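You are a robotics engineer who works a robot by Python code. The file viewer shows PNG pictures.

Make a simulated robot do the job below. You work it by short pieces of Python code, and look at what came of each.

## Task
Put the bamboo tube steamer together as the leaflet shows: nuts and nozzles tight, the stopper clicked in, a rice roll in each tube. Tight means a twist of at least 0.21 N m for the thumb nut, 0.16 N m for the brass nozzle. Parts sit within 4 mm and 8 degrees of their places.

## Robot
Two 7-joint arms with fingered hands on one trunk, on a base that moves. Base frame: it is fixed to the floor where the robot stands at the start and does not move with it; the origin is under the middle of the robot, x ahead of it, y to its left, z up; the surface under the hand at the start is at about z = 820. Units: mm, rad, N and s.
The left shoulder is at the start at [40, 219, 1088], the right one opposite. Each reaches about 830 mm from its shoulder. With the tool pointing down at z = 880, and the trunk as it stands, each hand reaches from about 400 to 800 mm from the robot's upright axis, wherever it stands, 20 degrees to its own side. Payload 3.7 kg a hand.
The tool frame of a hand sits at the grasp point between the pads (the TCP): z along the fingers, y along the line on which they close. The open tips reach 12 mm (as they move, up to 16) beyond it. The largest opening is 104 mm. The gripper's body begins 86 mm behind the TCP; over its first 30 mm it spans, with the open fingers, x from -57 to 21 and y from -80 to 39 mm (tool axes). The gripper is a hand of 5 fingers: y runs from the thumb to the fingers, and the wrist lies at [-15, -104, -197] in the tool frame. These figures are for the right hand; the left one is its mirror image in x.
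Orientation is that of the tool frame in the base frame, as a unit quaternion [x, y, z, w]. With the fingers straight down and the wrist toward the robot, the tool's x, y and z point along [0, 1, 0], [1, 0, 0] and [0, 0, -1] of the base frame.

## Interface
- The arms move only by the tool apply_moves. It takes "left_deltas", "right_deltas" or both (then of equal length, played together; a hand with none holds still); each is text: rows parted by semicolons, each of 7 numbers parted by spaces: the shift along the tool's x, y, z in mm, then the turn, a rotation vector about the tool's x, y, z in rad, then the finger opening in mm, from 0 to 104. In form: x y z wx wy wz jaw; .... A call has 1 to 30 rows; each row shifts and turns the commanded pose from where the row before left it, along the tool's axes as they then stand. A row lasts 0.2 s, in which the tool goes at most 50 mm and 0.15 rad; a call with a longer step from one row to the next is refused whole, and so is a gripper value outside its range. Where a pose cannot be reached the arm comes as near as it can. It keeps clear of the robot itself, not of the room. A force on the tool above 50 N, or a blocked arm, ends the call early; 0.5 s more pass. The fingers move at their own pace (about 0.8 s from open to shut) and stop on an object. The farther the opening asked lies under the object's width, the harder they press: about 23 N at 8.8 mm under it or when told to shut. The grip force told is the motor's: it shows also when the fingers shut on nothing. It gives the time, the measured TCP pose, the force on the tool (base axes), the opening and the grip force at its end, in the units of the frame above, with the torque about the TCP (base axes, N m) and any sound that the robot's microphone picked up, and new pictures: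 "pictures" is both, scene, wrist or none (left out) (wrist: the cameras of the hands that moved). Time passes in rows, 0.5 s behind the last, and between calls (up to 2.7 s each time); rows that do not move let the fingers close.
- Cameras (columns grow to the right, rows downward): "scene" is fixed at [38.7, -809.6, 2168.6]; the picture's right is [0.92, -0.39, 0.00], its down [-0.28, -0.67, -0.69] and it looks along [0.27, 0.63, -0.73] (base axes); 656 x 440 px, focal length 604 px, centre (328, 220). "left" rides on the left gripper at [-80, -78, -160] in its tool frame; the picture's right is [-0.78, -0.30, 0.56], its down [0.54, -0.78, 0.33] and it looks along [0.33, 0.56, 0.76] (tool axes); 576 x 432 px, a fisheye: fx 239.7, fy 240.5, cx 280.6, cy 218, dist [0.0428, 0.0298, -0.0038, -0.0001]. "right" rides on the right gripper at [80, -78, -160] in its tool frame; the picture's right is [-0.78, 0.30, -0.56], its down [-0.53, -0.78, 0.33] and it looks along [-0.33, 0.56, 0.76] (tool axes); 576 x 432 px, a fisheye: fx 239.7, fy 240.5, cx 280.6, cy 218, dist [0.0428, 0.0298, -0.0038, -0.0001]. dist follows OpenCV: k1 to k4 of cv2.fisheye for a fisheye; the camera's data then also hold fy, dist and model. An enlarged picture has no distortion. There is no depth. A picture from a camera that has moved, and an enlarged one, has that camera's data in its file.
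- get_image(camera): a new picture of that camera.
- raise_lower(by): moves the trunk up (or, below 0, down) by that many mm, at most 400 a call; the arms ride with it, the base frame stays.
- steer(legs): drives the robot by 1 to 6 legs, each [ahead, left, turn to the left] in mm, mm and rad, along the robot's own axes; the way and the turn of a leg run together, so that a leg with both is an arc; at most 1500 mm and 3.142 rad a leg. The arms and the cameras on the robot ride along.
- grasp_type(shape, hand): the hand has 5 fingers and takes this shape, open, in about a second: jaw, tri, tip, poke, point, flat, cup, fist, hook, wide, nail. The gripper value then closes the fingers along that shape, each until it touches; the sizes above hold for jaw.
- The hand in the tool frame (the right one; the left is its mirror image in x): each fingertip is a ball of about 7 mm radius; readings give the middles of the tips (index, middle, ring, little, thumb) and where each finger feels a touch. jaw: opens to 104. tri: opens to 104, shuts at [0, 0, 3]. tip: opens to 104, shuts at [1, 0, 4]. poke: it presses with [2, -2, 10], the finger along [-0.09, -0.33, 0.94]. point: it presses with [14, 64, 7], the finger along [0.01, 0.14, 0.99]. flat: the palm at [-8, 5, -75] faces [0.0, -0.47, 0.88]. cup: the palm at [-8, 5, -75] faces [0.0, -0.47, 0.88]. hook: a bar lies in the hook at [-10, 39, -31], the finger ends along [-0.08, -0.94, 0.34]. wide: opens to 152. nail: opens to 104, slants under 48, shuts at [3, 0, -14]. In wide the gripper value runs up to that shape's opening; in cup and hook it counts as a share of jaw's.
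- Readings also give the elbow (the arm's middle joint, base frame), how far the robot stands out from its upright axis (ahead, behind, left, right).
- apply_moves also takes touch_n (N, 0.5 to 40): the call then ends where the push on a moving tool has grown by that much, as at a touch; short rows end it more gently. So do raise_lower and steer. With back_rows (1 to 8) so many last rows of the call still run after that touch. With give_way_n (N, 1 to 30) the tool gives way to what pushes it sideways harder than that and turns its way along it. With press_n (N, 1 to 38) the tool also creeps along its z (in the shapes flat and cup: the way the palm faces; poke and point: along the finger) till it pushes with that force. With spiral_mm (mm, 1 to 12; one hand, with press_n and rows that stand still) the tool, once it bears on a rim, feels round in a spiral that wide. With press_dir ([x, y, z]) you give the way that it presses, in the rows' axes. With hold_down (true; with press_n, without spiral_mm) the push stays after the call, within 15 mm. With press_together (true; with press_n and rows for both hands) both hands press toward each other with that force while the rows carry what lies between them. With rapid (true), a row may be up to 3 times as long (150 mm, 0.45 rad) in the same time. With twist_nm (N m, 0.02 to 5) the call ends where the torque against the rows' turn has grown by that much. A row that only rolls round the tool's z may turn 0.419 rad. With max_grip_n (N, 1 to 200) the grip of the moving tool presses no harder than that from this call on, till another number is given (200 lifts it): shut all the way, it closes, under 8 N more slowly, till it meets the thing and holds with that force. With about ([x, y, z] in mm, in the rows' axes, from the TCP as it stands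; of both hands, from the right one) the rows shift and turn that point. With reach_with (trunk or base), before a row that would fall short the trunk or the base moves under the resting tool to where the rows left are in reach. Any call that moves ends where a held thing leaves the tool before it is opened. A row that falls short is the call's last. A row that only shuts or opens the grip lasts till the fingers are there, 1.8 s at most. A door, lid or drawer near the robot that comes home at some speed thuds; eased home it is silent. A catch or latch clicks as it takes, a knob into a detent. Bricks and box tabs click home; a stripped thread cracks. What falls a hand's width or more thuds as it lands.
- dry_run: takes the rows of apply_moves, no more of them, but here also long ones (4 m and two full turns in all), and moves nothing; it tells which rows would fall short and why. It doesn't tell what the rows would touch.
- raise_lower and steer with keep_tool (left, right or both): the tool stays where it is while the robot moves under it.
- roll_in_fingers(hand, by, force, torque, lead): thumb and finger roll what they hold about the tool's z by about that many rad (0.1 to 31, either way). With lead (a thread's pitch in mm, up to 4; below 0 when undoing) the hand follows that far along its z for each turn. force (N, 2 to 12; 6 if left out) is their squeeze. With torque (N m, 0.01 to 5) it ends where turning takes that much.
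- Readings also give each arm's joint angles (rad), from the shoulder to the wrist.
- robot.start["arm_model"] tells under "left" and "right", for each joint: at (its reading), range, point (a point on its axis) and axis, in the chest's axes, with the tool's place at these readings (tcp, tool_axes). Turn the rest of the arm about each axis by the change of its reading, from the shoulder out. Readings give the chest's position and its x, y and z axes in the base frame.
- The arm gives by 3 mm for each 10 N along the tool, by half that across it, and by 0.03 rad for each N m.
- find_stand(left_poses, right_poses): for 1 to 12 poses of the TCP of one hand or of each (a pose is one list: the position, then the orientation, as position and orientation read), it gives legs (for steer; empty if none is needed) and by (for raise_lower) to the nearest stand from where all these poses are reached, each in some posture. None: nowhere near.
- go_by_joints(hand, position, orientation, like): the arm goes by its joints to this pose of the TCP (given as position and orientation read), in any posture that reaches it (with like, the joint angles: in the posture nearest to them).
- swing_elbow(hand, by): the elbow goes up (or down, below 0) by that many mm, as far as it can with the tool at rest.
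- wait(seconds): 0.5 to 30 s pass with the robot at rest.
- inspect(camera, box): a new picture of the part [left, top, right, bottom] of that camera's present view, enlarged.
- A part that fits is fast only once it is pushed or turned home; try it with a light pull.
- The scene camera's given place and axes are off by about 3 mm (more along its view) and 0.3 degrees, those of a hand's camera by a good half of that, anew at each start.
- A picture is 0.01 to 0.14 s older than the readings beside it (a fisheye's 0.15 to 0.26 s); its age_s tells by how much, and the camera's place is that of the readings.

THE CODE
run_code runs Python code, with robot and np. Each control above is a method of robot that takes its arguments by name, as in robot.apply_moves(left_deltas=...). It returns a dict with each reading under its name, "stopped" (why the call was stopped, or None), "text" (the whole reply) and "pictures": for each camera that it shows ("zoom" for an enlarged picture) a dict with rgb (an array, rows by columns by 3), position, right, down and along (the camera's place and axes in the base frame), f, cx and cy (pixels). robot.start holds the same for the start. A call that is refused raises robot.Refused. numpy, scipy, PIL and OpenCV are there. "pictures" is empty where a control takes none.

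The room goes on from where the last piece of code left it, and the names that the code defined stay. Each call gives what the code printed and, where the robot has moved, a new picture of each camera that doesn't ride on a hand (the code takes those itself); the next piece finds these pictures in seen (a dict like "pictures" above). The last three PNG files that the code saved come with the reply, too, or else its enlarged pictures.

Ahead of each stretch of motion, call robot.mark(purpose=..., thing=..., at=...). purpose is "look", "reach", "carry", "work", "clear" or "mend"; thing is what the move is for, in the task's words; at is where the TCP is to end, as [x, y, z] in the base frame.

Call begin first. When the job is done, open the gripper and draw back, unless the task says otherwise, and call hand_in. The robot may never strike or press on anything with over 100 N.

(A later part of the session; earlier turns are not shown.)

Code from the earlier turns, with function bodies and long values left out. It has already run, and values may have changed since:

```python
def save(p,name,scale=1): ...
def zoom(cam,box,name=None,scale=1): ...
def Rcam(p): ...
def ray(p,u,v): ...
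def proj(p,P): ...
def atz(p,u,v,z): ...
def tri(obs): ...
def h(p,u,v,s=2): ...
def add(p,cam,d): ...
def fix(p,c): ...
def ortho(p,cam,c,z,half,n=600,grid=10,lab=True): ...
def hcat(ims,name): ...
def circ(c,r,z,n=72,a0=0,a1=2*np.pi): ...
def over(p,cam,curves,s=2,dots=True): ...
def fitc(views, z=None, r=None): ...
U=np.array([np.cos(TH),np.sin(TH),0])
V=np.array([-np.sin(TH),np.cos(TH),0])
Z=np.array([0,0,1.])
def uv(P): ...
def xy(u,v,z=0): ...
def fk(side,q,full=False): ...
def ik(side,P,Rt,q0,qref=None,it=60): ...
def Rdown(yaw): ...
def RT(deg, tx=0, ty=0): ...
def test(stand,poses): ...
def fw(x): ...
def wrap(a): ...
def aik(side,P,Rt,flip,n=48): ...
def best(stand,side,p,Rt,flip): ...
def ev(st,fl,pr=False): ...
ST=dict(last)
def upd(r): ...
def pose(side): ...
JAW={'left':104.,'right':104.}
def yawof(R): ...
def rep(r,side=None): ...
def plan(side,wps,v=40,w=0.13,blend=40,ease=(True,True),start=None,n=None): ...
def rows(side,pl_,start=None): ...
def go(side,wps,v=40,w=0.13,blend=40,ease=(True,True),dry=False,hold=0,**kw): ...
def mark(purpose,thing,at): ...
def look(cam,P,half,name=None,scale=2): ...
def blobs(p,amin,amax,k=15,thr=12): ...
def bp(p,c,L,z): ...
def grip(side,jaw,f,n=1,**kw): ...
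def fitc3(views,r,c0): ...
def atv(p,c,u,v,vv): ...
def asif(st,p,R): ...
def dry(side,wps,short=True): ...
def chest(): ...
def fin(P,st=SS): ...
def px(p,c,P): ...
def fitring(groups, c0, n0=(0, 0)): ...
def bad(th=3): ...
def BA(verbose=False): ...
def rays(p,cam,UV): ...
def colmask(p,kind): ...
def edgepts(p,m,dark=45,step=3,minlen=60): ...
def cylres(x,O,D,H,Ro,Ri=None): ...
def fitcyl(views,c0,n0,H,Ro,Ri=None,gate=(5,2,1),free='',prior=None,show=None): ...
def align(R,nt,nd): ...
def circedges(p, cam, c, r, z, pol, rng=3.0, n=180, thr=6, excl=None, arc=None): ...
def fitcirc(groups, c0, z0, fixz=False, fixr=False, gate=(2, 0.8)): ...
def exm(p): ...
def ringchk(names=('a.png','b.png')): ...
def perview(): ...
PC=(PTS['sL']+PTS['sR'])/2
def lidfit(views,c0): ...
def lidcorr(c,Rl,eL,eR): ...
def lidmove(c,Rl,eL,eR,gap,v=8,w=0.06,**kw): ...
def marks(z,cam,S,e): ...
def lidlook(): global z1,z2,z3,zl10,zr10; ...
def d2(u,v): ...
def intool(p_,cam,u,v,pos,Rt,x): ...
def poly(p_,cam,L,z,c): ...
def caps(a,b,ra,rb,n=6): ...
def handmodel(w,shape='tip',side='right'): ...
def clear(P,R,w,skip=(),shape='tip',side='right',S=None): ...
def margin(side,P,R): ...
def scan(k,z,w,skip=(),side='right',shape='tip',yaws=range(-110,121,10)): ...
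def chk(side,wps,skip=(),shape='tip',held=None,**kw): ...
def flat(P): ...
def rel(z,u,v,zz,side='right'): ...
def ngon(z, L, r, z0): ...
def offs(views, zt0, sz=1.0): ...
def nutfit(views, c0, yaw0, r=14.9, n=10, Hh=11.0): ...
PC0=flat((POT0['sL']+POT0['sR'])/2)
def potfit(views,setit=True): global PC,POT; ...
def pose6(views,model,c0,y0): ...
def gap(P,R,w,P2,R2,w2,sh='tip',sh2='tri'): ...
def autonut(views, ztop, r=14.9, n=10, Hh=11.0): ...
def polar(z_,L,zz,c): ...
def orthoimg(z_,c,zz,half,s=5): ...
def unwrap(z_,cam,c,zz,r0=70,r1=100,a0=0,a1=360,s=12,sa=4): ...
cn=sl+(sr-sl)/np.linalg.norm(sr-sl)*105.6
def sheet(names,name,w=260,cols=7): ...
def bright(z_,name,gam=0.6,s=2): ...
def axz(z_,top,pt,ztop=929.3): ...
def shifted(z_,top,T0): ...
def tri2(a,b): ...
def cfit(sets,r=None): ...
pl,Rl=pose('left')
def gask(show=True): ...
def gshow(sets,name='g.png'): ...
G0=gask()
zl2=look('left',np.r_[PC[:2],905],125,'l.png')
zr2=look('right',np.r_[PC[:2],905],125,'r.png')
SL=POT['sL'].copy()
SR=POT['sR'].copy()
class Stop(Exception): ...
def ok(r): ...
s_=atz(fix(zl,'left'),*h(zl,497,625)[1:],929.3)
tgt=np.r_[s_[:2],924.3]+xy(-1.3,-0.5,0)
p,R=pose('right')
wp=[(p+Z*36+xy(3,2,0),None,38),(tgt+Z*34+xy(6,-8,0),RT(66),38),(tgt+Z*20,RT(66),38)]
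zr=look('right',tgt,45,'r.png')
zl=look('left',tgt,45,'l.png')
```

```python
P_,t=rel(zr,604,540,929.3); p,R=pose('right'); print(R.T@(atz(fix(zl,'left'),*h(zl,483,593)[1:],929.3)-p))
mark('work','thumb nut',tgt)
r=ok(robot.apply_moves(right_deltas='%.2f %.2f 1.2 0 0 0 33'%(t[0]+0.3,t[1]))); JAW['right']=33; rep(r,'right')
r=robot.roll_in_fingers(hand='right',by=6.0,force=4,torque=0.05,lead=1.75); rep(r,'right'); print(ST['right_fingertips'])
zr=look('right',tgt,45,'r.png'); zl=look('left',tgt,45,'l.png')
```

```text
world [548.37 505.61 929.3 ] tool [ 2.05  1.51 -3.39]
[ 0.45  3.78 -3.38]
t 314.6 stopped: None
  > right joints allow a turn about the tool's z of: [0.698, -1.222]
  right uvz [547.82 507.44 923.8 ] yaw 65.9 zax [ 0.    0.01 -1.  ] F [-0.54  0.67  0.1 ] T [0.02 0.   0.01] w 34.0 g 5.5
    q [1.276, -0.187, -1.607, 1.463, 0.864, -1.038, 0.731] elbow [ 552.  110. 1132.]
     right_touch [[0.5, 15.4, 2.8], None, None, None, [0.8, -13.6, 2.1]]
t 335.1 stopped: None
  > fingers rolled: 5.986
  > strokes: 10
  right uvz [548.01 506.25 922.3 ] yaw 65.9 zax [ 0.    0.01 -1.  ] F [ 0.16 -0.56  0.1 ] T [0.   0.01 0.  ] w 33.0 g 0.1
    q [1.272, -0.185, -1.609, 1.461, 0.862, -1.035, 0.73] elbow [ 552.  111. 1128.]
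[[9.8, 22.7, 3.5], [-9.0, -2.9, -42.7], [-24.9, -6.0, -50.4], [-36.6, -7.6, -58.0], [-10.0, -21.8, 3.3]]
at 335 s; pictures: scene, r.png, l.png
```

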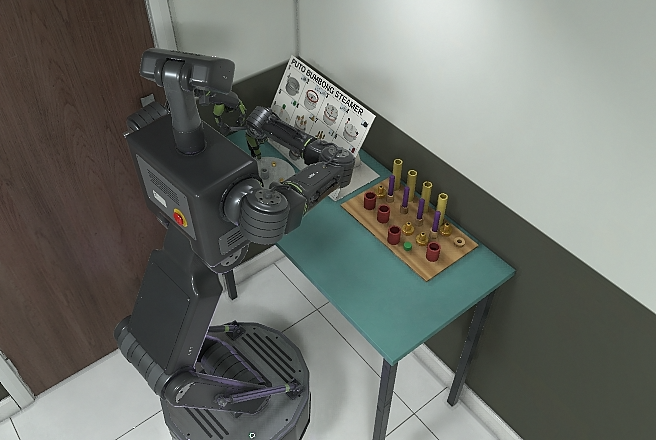

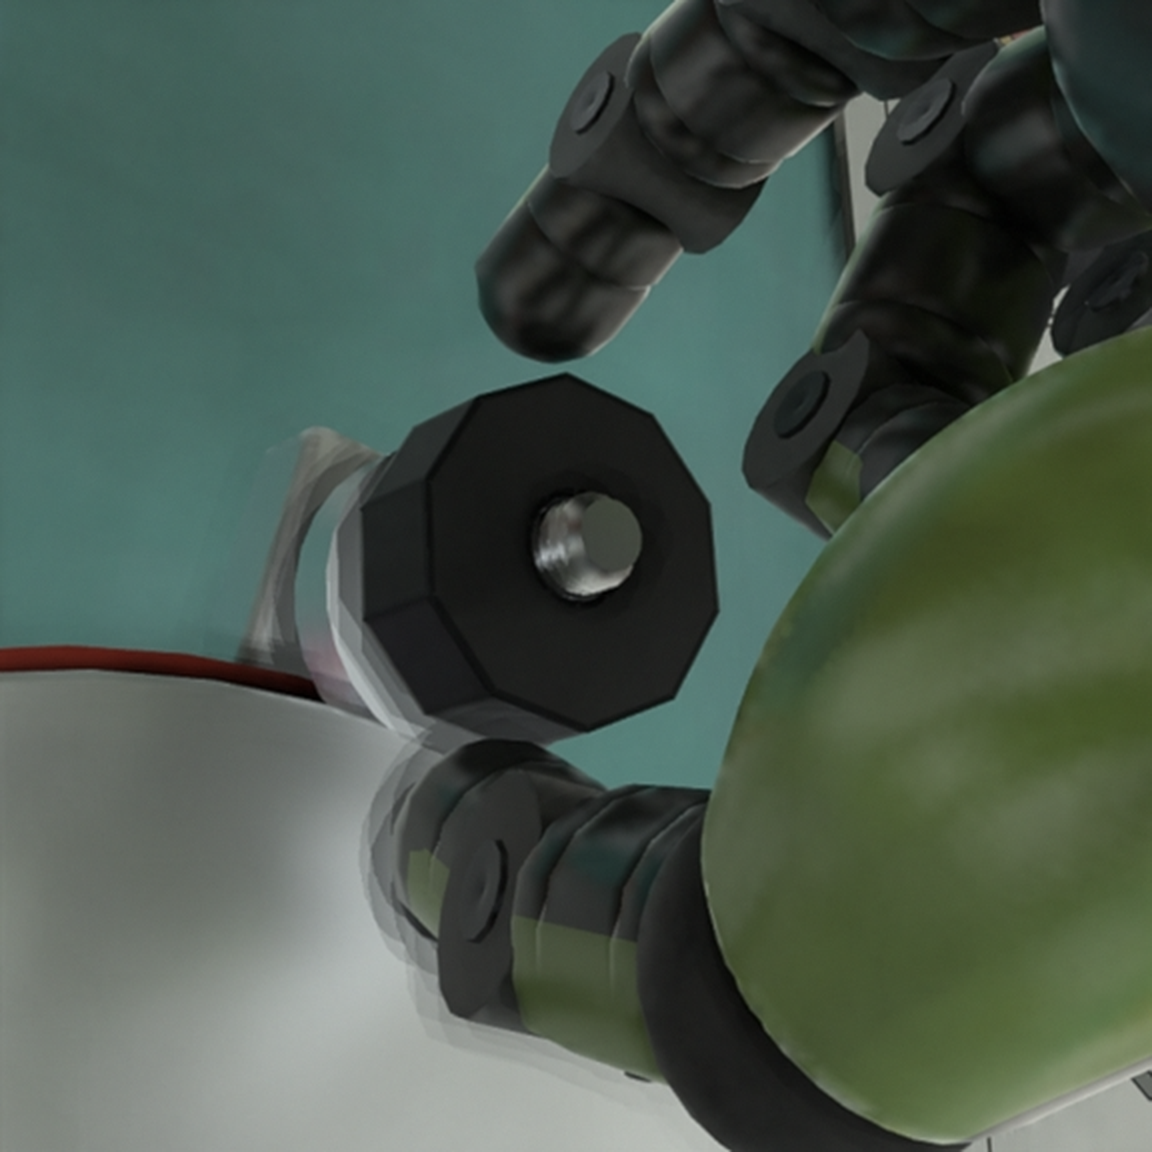

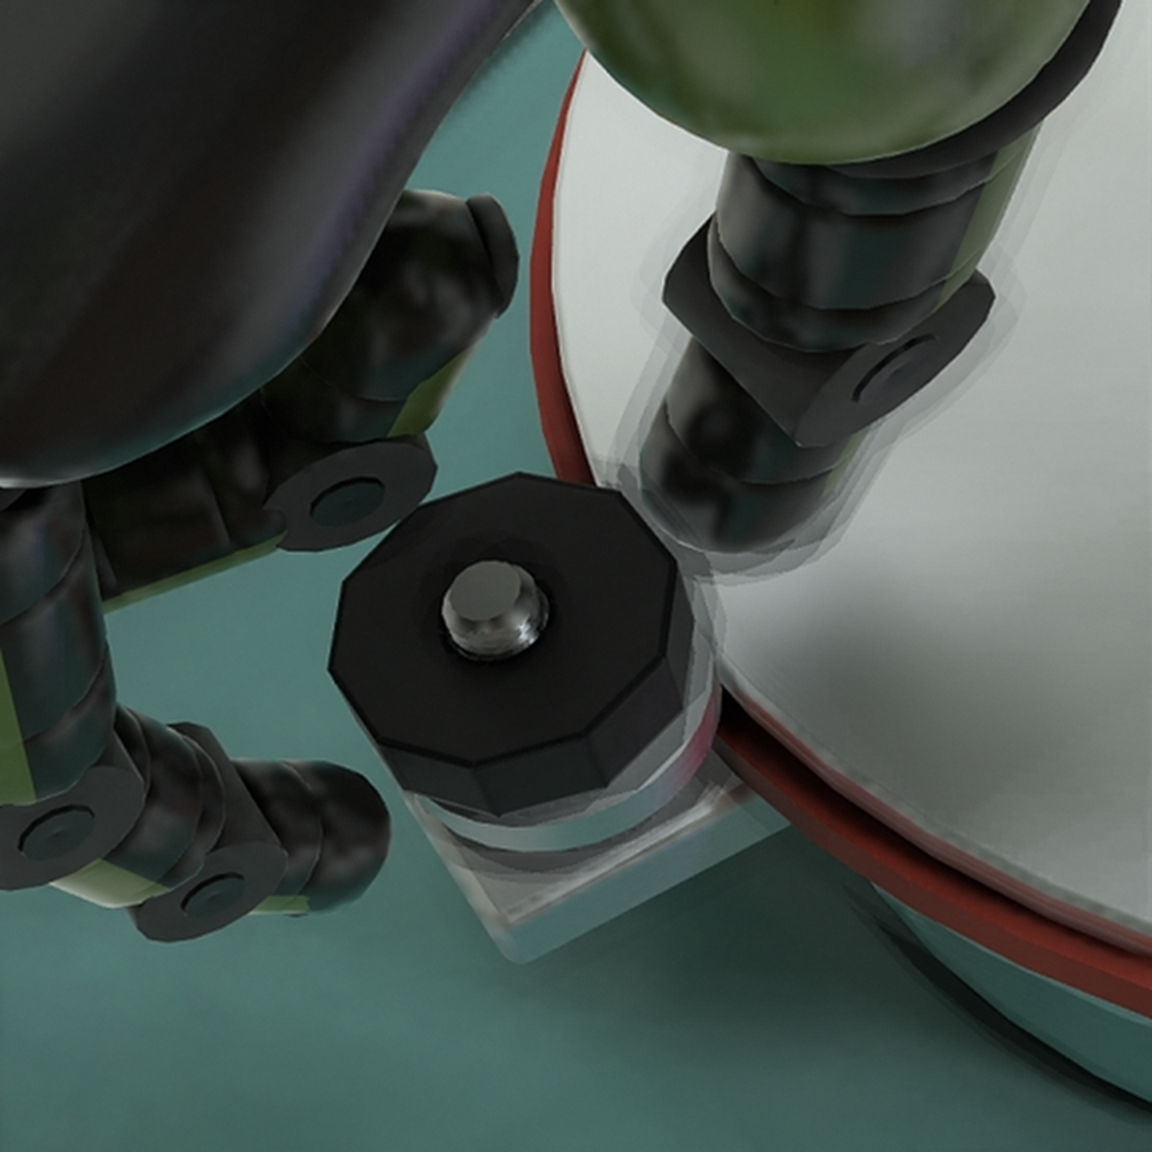

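```python
print(axz(zr,(610,535),(574,551)),axz(zl,(481,591),(504,621)))
sl=atz(fix(zl,'left'),*h(zl,481,591)[1:],929.3); dirn=(SR-SL)/np.linalg.norm(SR-SL); cn2=sl+dirn*105.6; print(uv(sl),uv(cn2))
PC=flat(cn2)-xy(1,0.4,0)
G2_=gask(); gshow([(G0[0],G0[1],cn),(G2_[0],G2_[1],cn2)])
```

```text
(np.float64(923.83), np.float64(0.22)) (np.float64(922.94), np.float64(0.73))
[551.05 506.91 929.3 ] [518.77 406.37 929.29]
at 335 s; pictures: g.png
```

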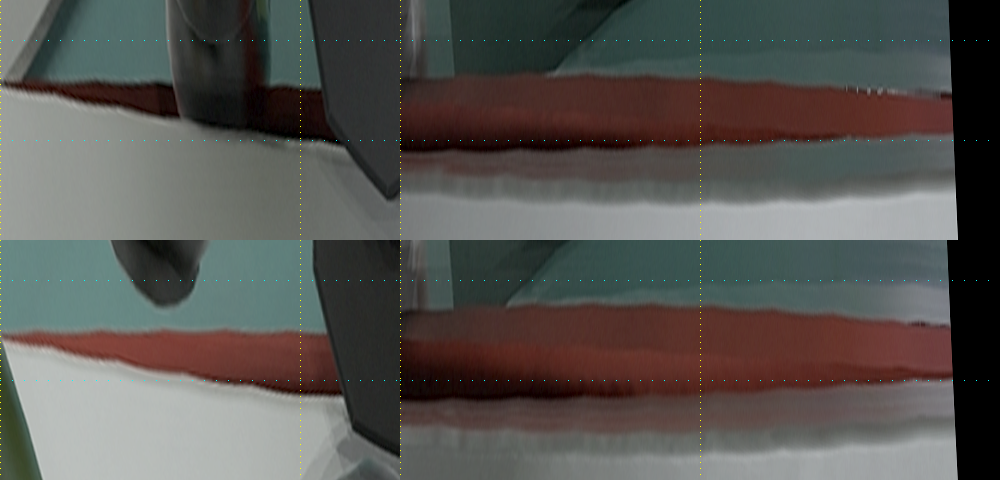

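```python
r=robot.roll_in_fingers(hand='right',by=2.5,force=4,torque=0.05,lead=1.75); rep(r,'right'); print(ST['right_fingertips'])
zr=look('right',tgt,45,'r.png'); zl=look('left',tgt,45,'l.png')
```

```text
t 340.2 stopped: the twist at the wrist rose to the torque asked for
  > fingers rolled: 0.698
  > strokes: 1
  > stopped: the twist at the wrist rose to the torque asked for
  right uvz [548.11 506.22 922.2 ] yaw 65.9 zax [ 0.    0.01 -1.  ] F [-0.1   0.03 -0.6 ] T [-0.02  0.01  0.03] w 33.3 g 0.1
    q [1.272, -0.185, -1.609, 1.461, 0.862, -1.035, 0.73] elbow [ 552.  111. 1128.]
     right_mean force [-0.09, -1.5, 0.18]
[[0.5, 26.2, 4.2], [-8.4, -4.6, -47.1], [-23.9, -7.6, -55.5], [-36.1, -8.3, -62.8], [1.7, -24.5, 2.7]]
at 340 s; pictures: scene, r.png, l.png
```

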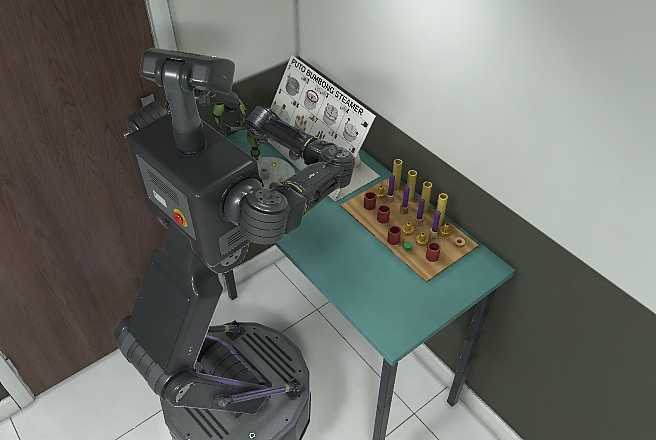

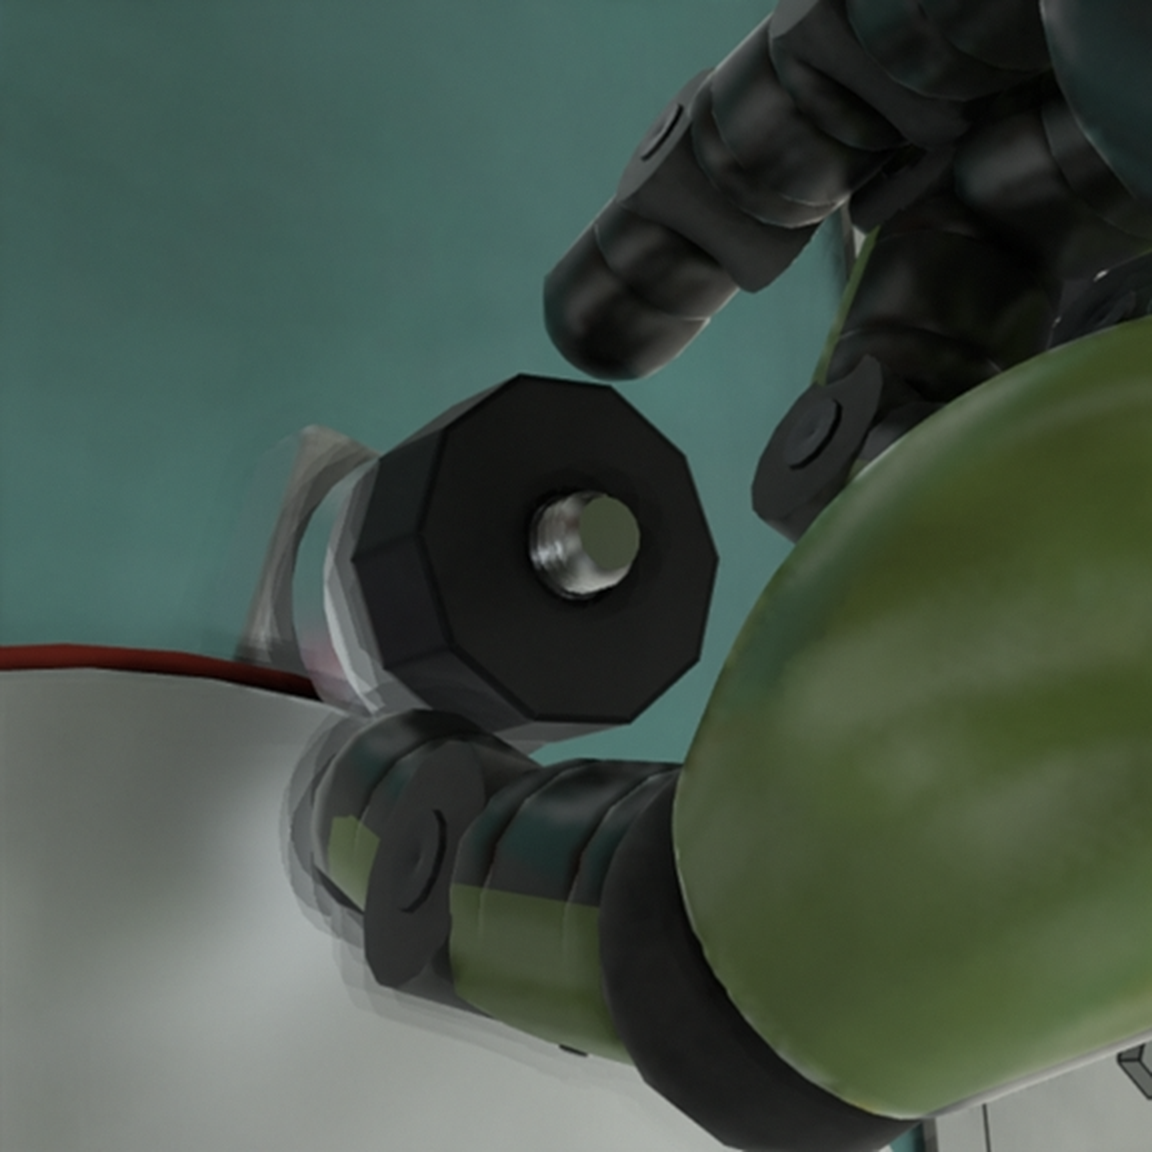

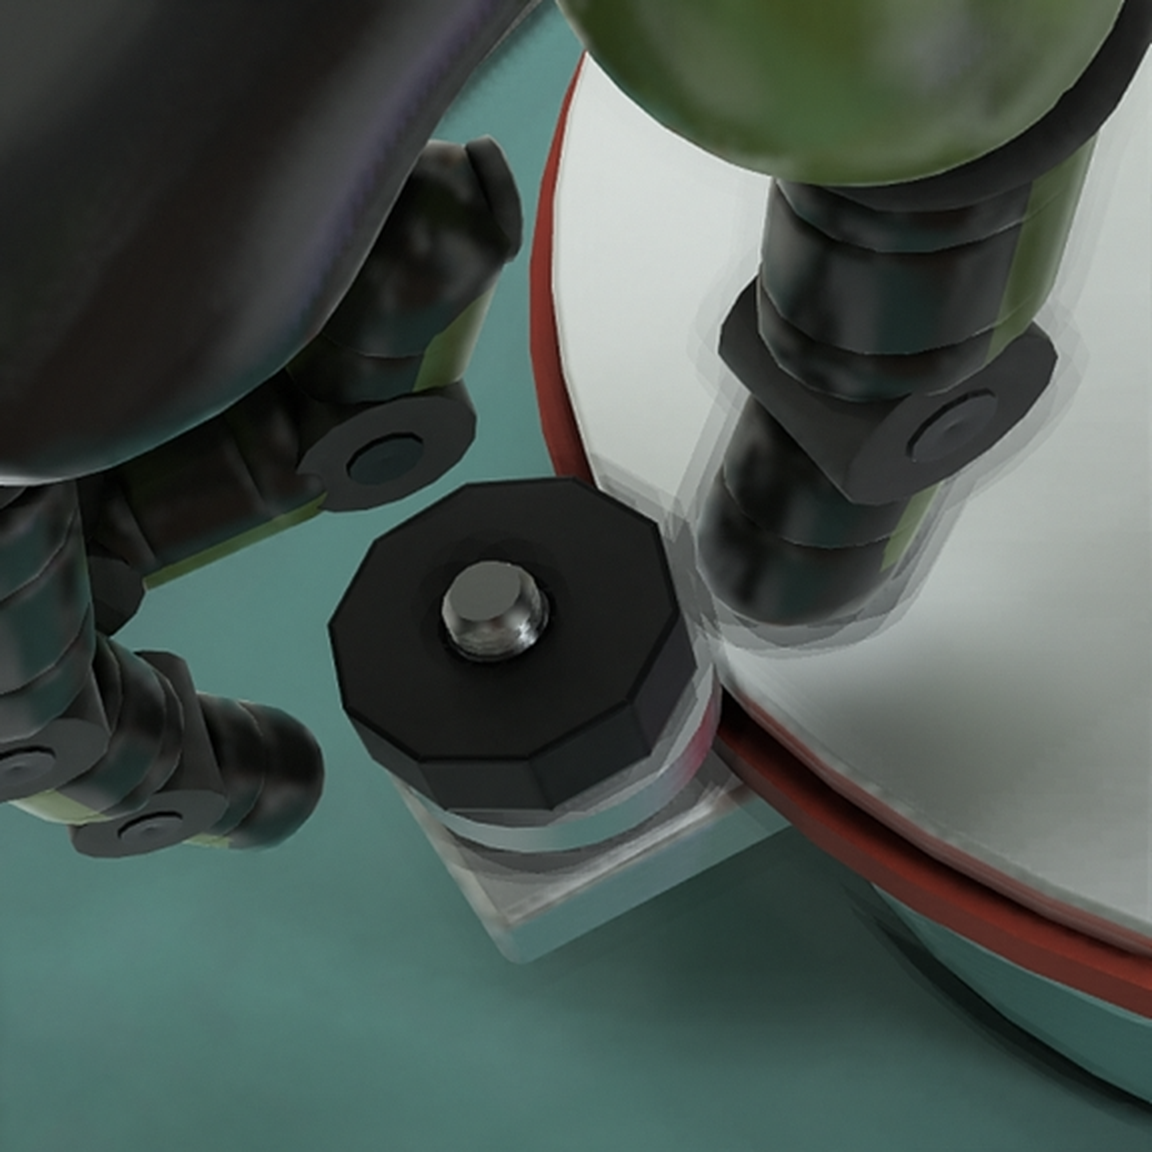

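```python
def go2(wl,wr,n,blend=40,vl=40,vr=40,ease=(True,True),dry=False,hold=0,shl='tri',shr='tip',**kw):
    a=plan('left',wl,vl,0.13,blend,ease,n=n); b=plan('right',wr,vr,0.13,blend,ease,n=n); a+=[a[-1]]*hold; b+=[b[-1]]*hold
    ra,rb=rows('left',a),rows('right',b)
    if dry:
        print('gap',min(round(gap(y[0],y[1],y[2],x[0],x[1],x[2],shr,shl)) for x,y in zip(a,b)),'left',min(clear(*x,(),shl,'left') for x in a),'right',min(clear(*y,(),shr,'right') for y in b))
        r=robot.dry_run(left_deltas=';'.join(ra[:30]),right_deltas=';'.join(rb[:30])); print(r['text']); return r
    for i in range(0,len(ra),30):
        r=robot.apply_moves(left_deltas=';'.join(ra[i:i+30]),right_deltas=';'.join(rb[i:i+30]),**kw)
        if r['stopped']: break
    JAW['left']=a[-1][2]; JAW['right']=b[-1][2]
    return rep(r)
SL=np.r_[(sl-xy(1.3,0.5,0))[:2],929.3]; SR=SL+dirn*211.2; print(uv(SL),uv(SR))
p,R=pose('right'); pl,Rl=pose('left'); JAW['right']=34; JAW['left']=38
nR=np.r_[SR[:2],0]; nL=np.r_[SL[:2],0]
wr=[(p+Z*48,None,38),(nR+xy(5,20,972),RT(56),40),(nR+Z*946,RT(55),40)]
wl=[(pl+xy(2,-10,0),None,40),(nL+xy(0,25,968),RT(-3),42),(nL+Z*948,RT(-2),42)]
for y in (75,65,55,45,30,15,0): print(y,round(margin('right',nR+Z*922,RT(y)),2),end='; ')
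print()
for y in (10,0,-15,-30,-45,-60): print(y,round(margin('left',nL+Z*922,RT(y)),2),round(gap(nR+Z*922,RT(55),28,nL+Z*922,RT(y),28)),round(gap(nR+Z*922,RT(15),28,nL+Z*922,RT(y),28)),end='; ')
print()
go2(wl,wr,14,blend=30,vl=[3,30,14],vr=[18,40,14],dry=True)
```

```text
[549.75 506.41 929.3 ] [485.19 305.32 929.28]
75 0.27; 65 0.24; 55 0.22; 45 0.21; 30 0.23; 15 0.28; 0 0.26; 
10 0.09 74 59; 0 0.11 86 53; -15 0.17 110 58; -30 0.25 136 76; -45 0.35 130 103; -60 0.38 122 132; 
gap 35 left (np.float64(13.334954782661658), 'pot') right (np.float64(1.7143335875249432), 'pot')
every row is in reach
left fingertips at the last pose, as now bent (base frame): [[422.0, 631.0, 945.0], [418.0, 648.0, 944.0], [383.0, 657.0, 1003.0], [379.0, 667.0, 1009.0], [370.0, 628.0, 945.0]]
right fingertips at the last pose, as now bent (base frame): [[396.0, 448.0, 943.0], [393.0, 418.0, 994.0], [407.0, 409.0, 1002.0], [418.0, 405.0, 1009.0], [378.0, 401.0, 944.0]]
at 340 s; pictures: scene
```

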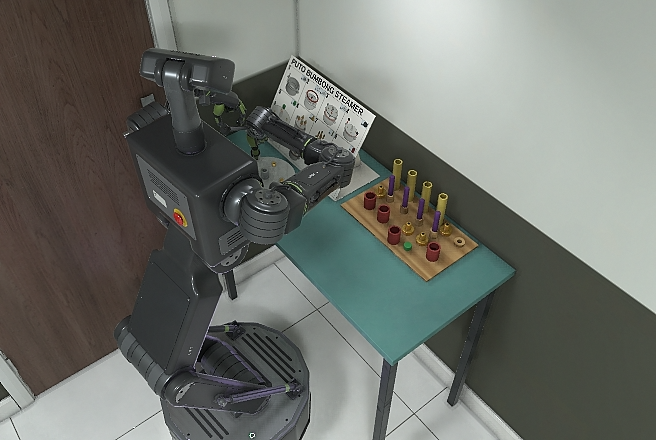

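```python
wl=[(pl+xy(2,-10,0),None,40),(nL+xy(0,25,968),RT(-8),42),(nL+Z*948,RT(-8),42)]
mark('reach','thumb nuts',nR+Z*922)
r=ok(go2(wl,wr,14,blend=30,vl=[3,30,14],vr=[18,40,14],hold=1))
zr=look('right',SR,45,'r.png'); zl=look('left',SL,45,'l.png')
```

```text
t 343.6 stopped: None
  > left joints allow a turn about the tool's z of: [3.84, -0.524]
  > right joints allow a turn about the tool's z of: [1.745, -4.014]
  left uvz [548.94 506.61 947.5 ] yaw -8.3 zax [-0. -0. -1.] F [-0.32 -0.02  0.  ] T [0.01 0.03 0.01] w 42.1 g 0.1
    q [0.056, 0.538, 0.082, 2.414, 0.644, -1.721, 0.173] elbow [240. 603. 950.]
  right uvz [484.7  305.76 946.3 ] yaw 54.9 zax [-0.   -0.01 -1.  ] F [ 0.6  -0.48 -1.1 ] T [-0.   -0.01 -0.02] w 37.8 g 0.1
    q [1.251, 0.326, -1.618, 2.328, 0.661, -1.403, 1.162] elbow [ 569.  -52. 1123.]
at 344 s; pictures: scene, r.png, l.png
```

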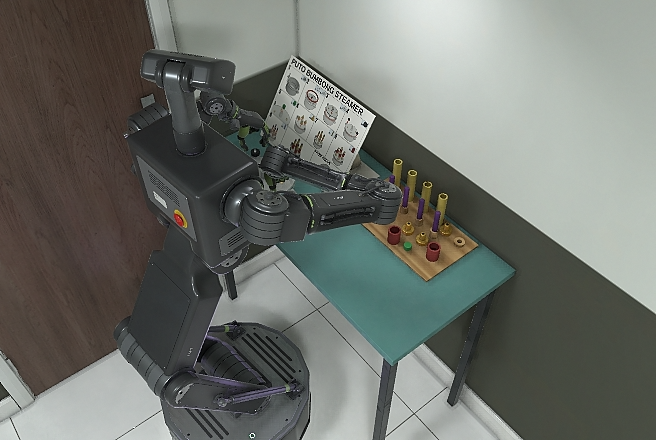

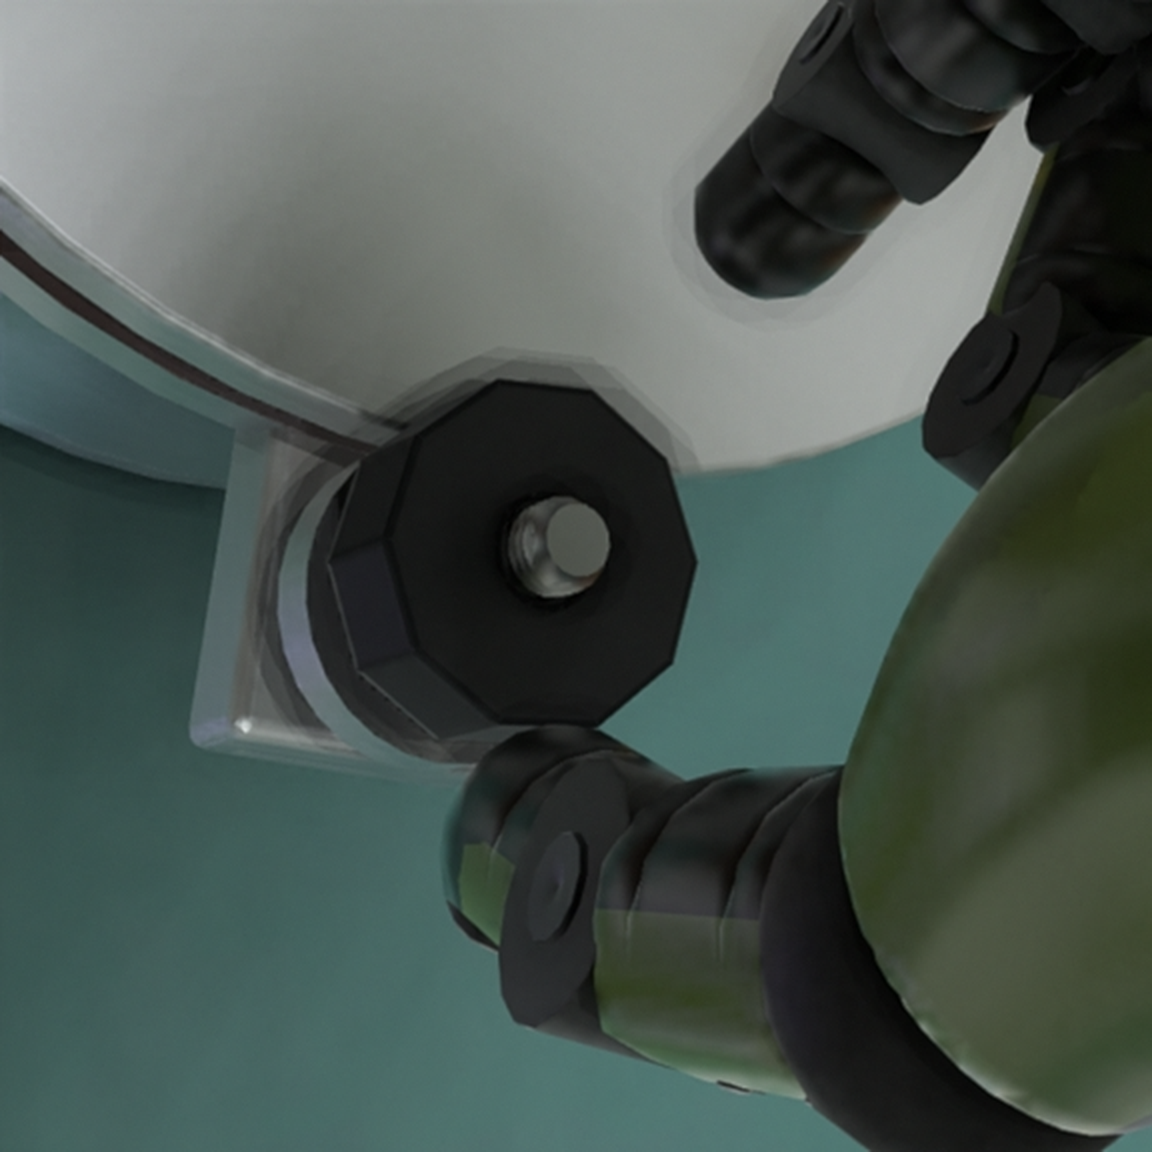

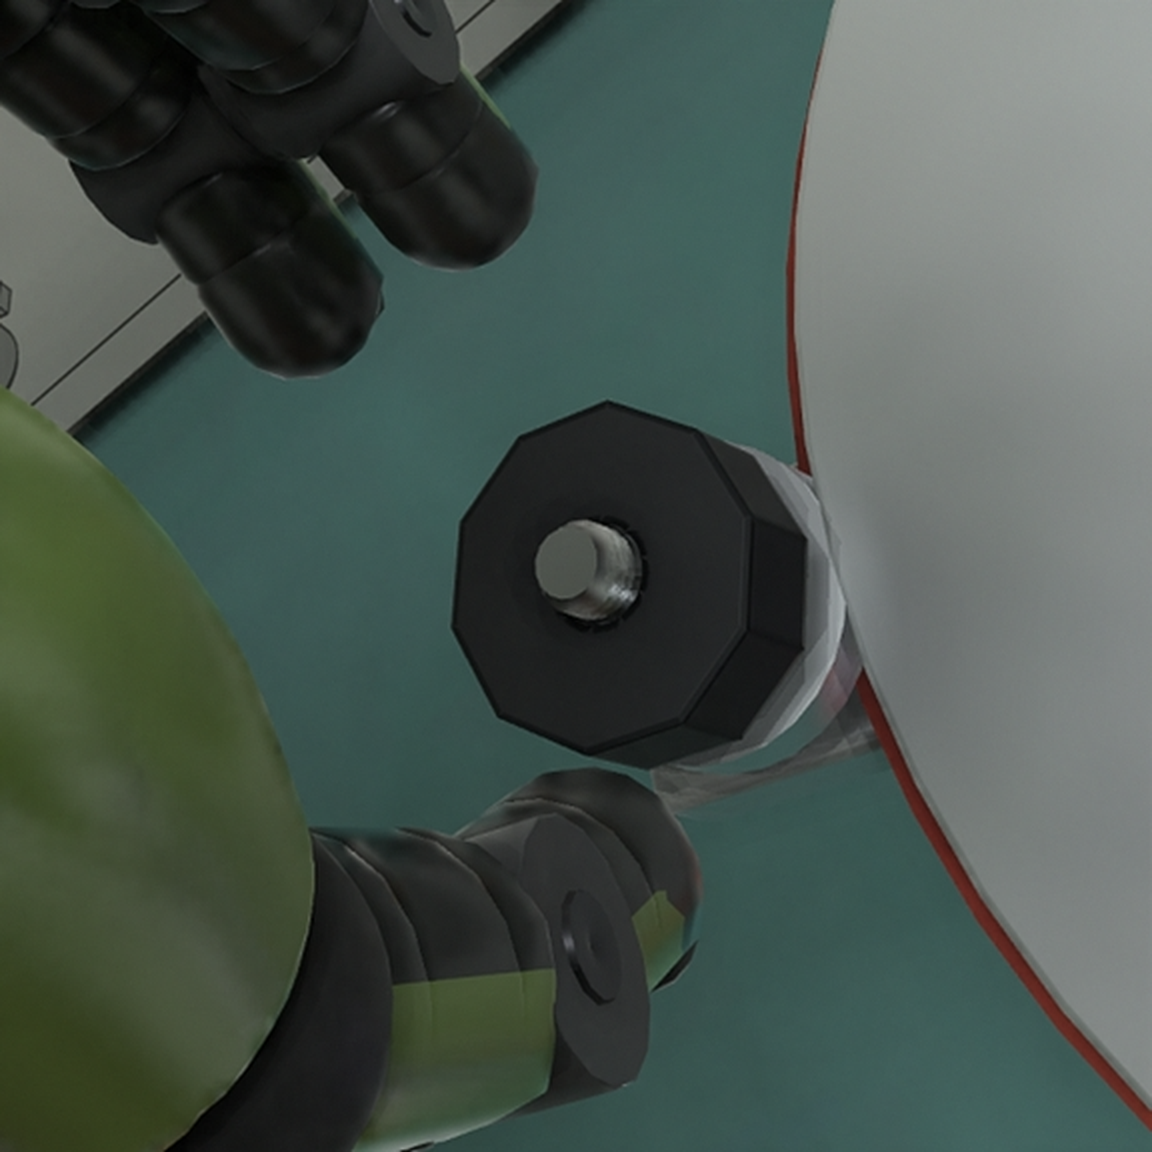

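```python
Pr_,tr=rel(zr,579,537,929.3); Pl_,tl_=rel(zl,566,564,929.3,'left')
print(axz(zr,(579,537),(544,553)),axz(zl,(566,564),(599,576)))
def angs(z_,L,zz):
    W=np.array([atz(fix(z_,z_['cam']),*h(z_,u,v)[1:],zz) for u,v in L]); c=W.mean(0); d=W-c; a=np.degrees(np.arctan2(d@V,d@U)); n=len(L)
    return uv(c),np.linalg.norm(d,axis=1).mean().round(2),(np.degrees(np.angle(np.exp(1j*np.radians(a)*n).mean()))/n).round(1)
print(angs(zr,[(500,380),(593,391),(668,459),(696,563),(673,663),(592,728),(493,721),(413,648),(386,539),(415,435)],924))
print(angs(zl,[(608,401),(696,430),(751,518),(746,631),(682,724),(586,753),(497,715),(452,626),(460,522),(519,437)],923.7))
p,R=pose('right'); pl,Rl=pose('left')
r=go2([(np.r_[Pl_[:2],938],None,41),(np.r_[Pl_[:2],922.8],None,40)],[(np.r_[Pr_[:2],938],None,39),(np.r_[Pr_[:2],922.8],None,38)],5,blend=5,vl=6,vr=6,hold=1,touch_n=3)
zr=look('right',SR,45,'r.png'); zl=look('left',SL,45,'l.png')
```

```text
world [484.15 306.18 929.3 ] tool [ 0.71  0.13 17.  ]
world [548.24 506.98 929.3 ] tool [ 0.28 -0.67 18.2 ]
(np.float64(923.25), np.float64(0.28)) (np.float64(923.75), np.float64(0.03))
(array([483.98, 306.01, 924.  ]), np.float64(14.93), np.float64(-11.5))
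(array([548.54, 507.09, 923.7 ]), np.float64(14.88), np.float64(0.5))
t 345.1 stopped: None
  > left joints allow a turn about the tool's z of: [3.84, -1.222]
  > right joints allow a turn about the tool's z of: [1.745, -4.014]
  left uvz [550.89 507.64 924.5 ] yaw -8.3 zax [-0. -0. -1.] F [ 0.26 -0.18 -0.5 ] T [-0.02  0.05 -0.05] w 41.8 g 0.0
    q [-0.014, 0.508, 0.077, 2.381, 0.593, -1.641, 0.126] elbow [224. 593. 945.]
  right uvz [485.8  305.98 922.8 ] yaw 54.9 zax [-0.   -0.01 -1.  ] F [ 0.42 -0.74 -0.9 ] T [-0.01  0.01  0.02] w 36.7 g 0.1
    q [1.201, 0.333, -1.665, 2.3, 0.585, -1.367, 1.154] elbow [ 562.  -53. 1109.]
at 345 s; pictures: scene, r.png, l.png
```

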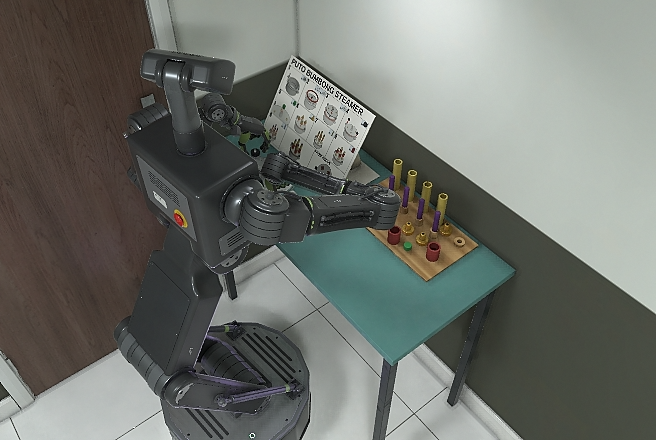

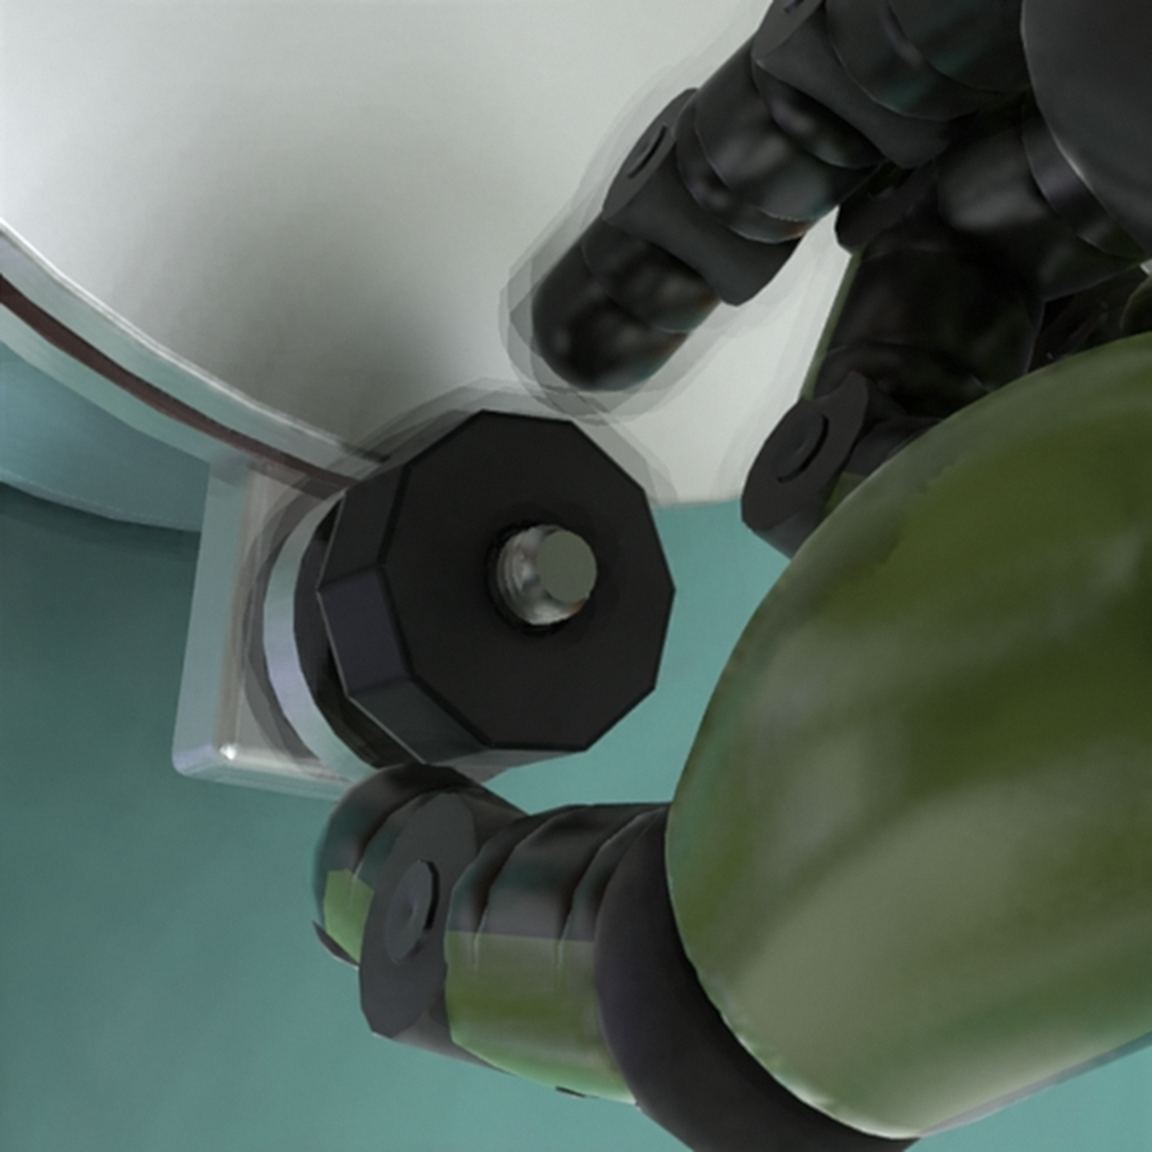

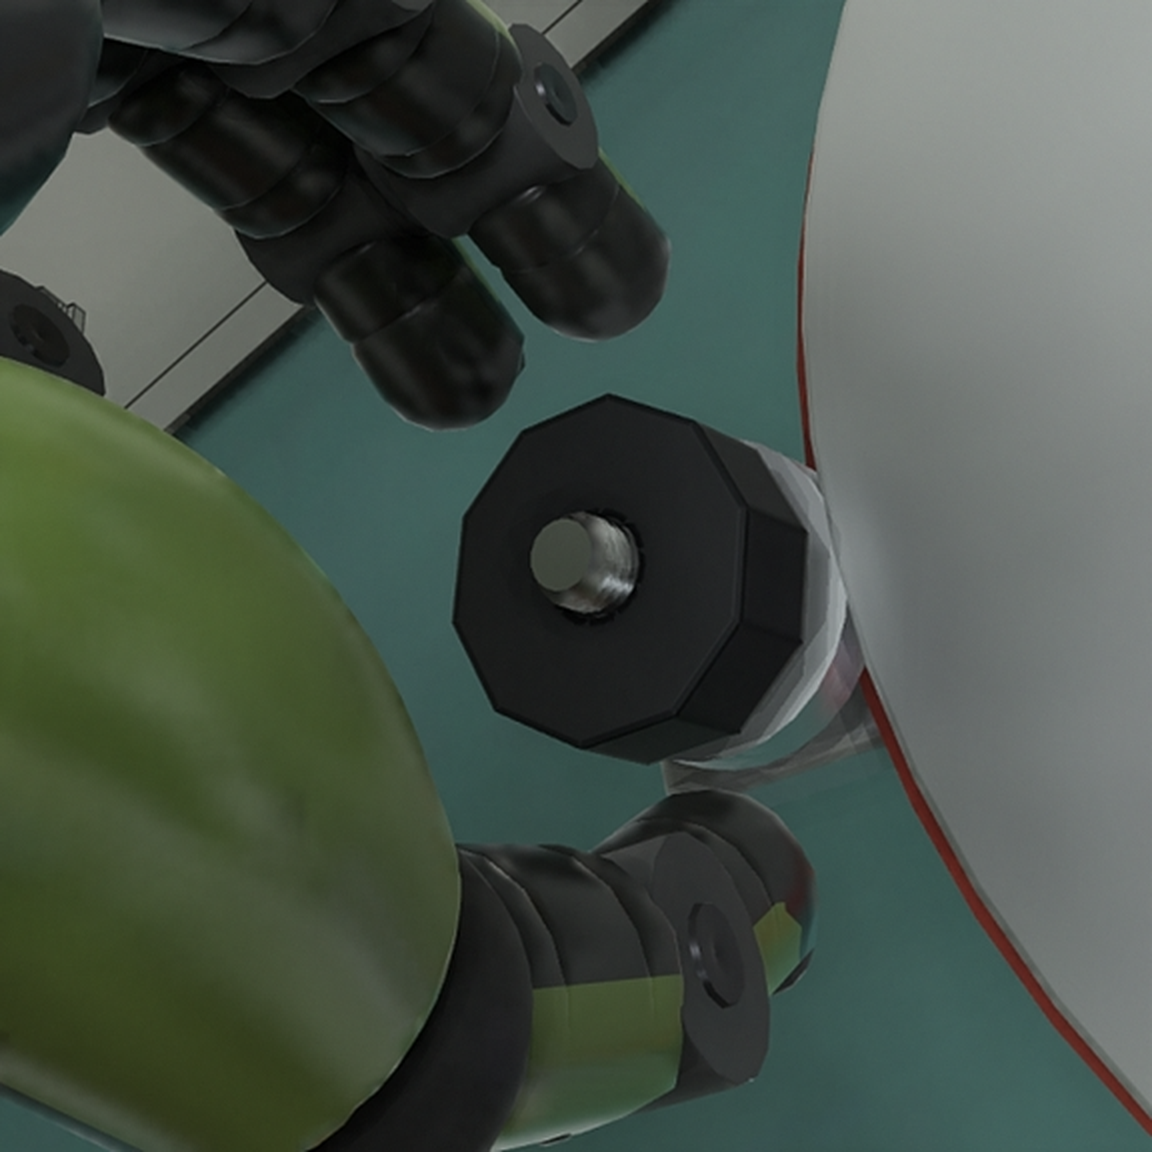

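```python
Pr_,tr=rel(zr,566,566,929.3); Pl_,tl_=rel(zl,559,555,929.3,'left')
print(ST['left_fingertips'])
p,R=pose('right'); pl,Rl=pose('left'); JAW['left']=41; JAW['right']=37
r=ok(go2([(np.r_[Pl_[:2],922.3],None,37)],[(np.r_[Pr_[:2],922.2],RT(73),37)],3,ease=(False,False)))
r=robot.apply_moves(left_deltas=';'.join(['0 0 0 0 0 0 14']*3),right_deltas=';'.join(['0 0 0 0 0 0 14']*3),max_grip_n=12); JAW['left']=JAW['right']=14; rep(r)
print(ST['left_fingertips'],ST['right_fingertips'])
zr=look('right',SR,45,'r.png'); zl=look('left',SL,45,'l.png')
```

```text
world [483.63 304.08 929.3 ] tool [ 0.66 -2.83 -6.49]
world [549.78 507.58 929.3 ] tool [-0.22 -1.11 -4.8 ]
[[-9.0, 26.5, 3.0], [7.9, 26.8, 4.2], [25.4, -6.6, -55.2], [34.8, -7.8, -61.7], [0.1, -28.6, 3.4]]
t 346.2 stopped: None
  > left joints allow a turn about the tool's z of: [4.014, -1.222]
  > right joints allow a turn about the tool's z of: [1.92, -3.84]
  left uvz [547.14 507.22 920.5 ] yaw -8.3 zax [-0. -0. -1.] F [-0.2  -1.09 -0.2 ] T [ 0.02 -0.01 -0.01] w 38.7 g 0.1
    q [-0.03, 0.508, 0.082, 2.386, 0.592, -1.632, 0.122] elbow [218. 594. 944.]
  right uvz [482.97 304.37 923.6 ] yaw 73.0 zax [ 0. -0. -1.] F [-0.56 -0.16  0.  ] T [-0.    0.02  0.02] w 35.6 g 0.0
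    q [1.283, 0.41, -1.7, 2.269, 0.75, -1.086, 0.829] elbow [ 565.  -75. 1133.]
t 347.9 stopped: None
  > left joints allow a turn about the tool's z of: [4.014, -1.222]
  > right joints allow a turn about the tool's z of: [1.92, -3.84]
  left uvz [547.57 506.89 920.4 ] yaw -8.3 zax [-0. -0. -1.] F [ 2.26 -0.83 -0.5 ] T [ 0.01 -0.02  0.02] w 25.7 g 11.6
    q [-0.03, 0.508, 0.08, 2.388, 0.59, -1.632, 0.122] elbow [218. 594. 944.]
     left_mean force [1.45, -0.23, 0.06]
     left_touch [[-6.1, 15.4, 4.1], [6.7, 14.4, 4.3], None, None, [0.5, -11.7, 1.3]]
  right uvz [483.29 304.8  923.8 ] yaw 73.0 zax [ 0.  0. -1.] F [-0.49  0.86  0.2 ] T [-0.   -0.01  0.  ] w 25.3 g 5.1
    q [1.283, 0.41, -1.7, 2.269, 0.749, -1.086, 0.831] elbow [ 565.  -75. 1133.]
     right_mean force [-0.49, 0.55, 0.0]
     right_touch [[-0.1, 15.5, 4.3], None, None, None, [0.0, -13.4, 3.0]]
[[-8.6, 19.0, 4.1], [9.1, 19.6, 4.0], [25.2, -5.5, -64.0], [35.4, -7.2, -69.4], [0.3, -17.8, 2.8]] [[-0.1, 20.7, 4.4], [-9.8, -3.7, -56.2], [-24.9, -6.5, -63.1], [-37.7, -6.6, -68.5], [0.3, -18.8, 2.9]]
at 348 s; pictures: scene, r.png, l.png
```

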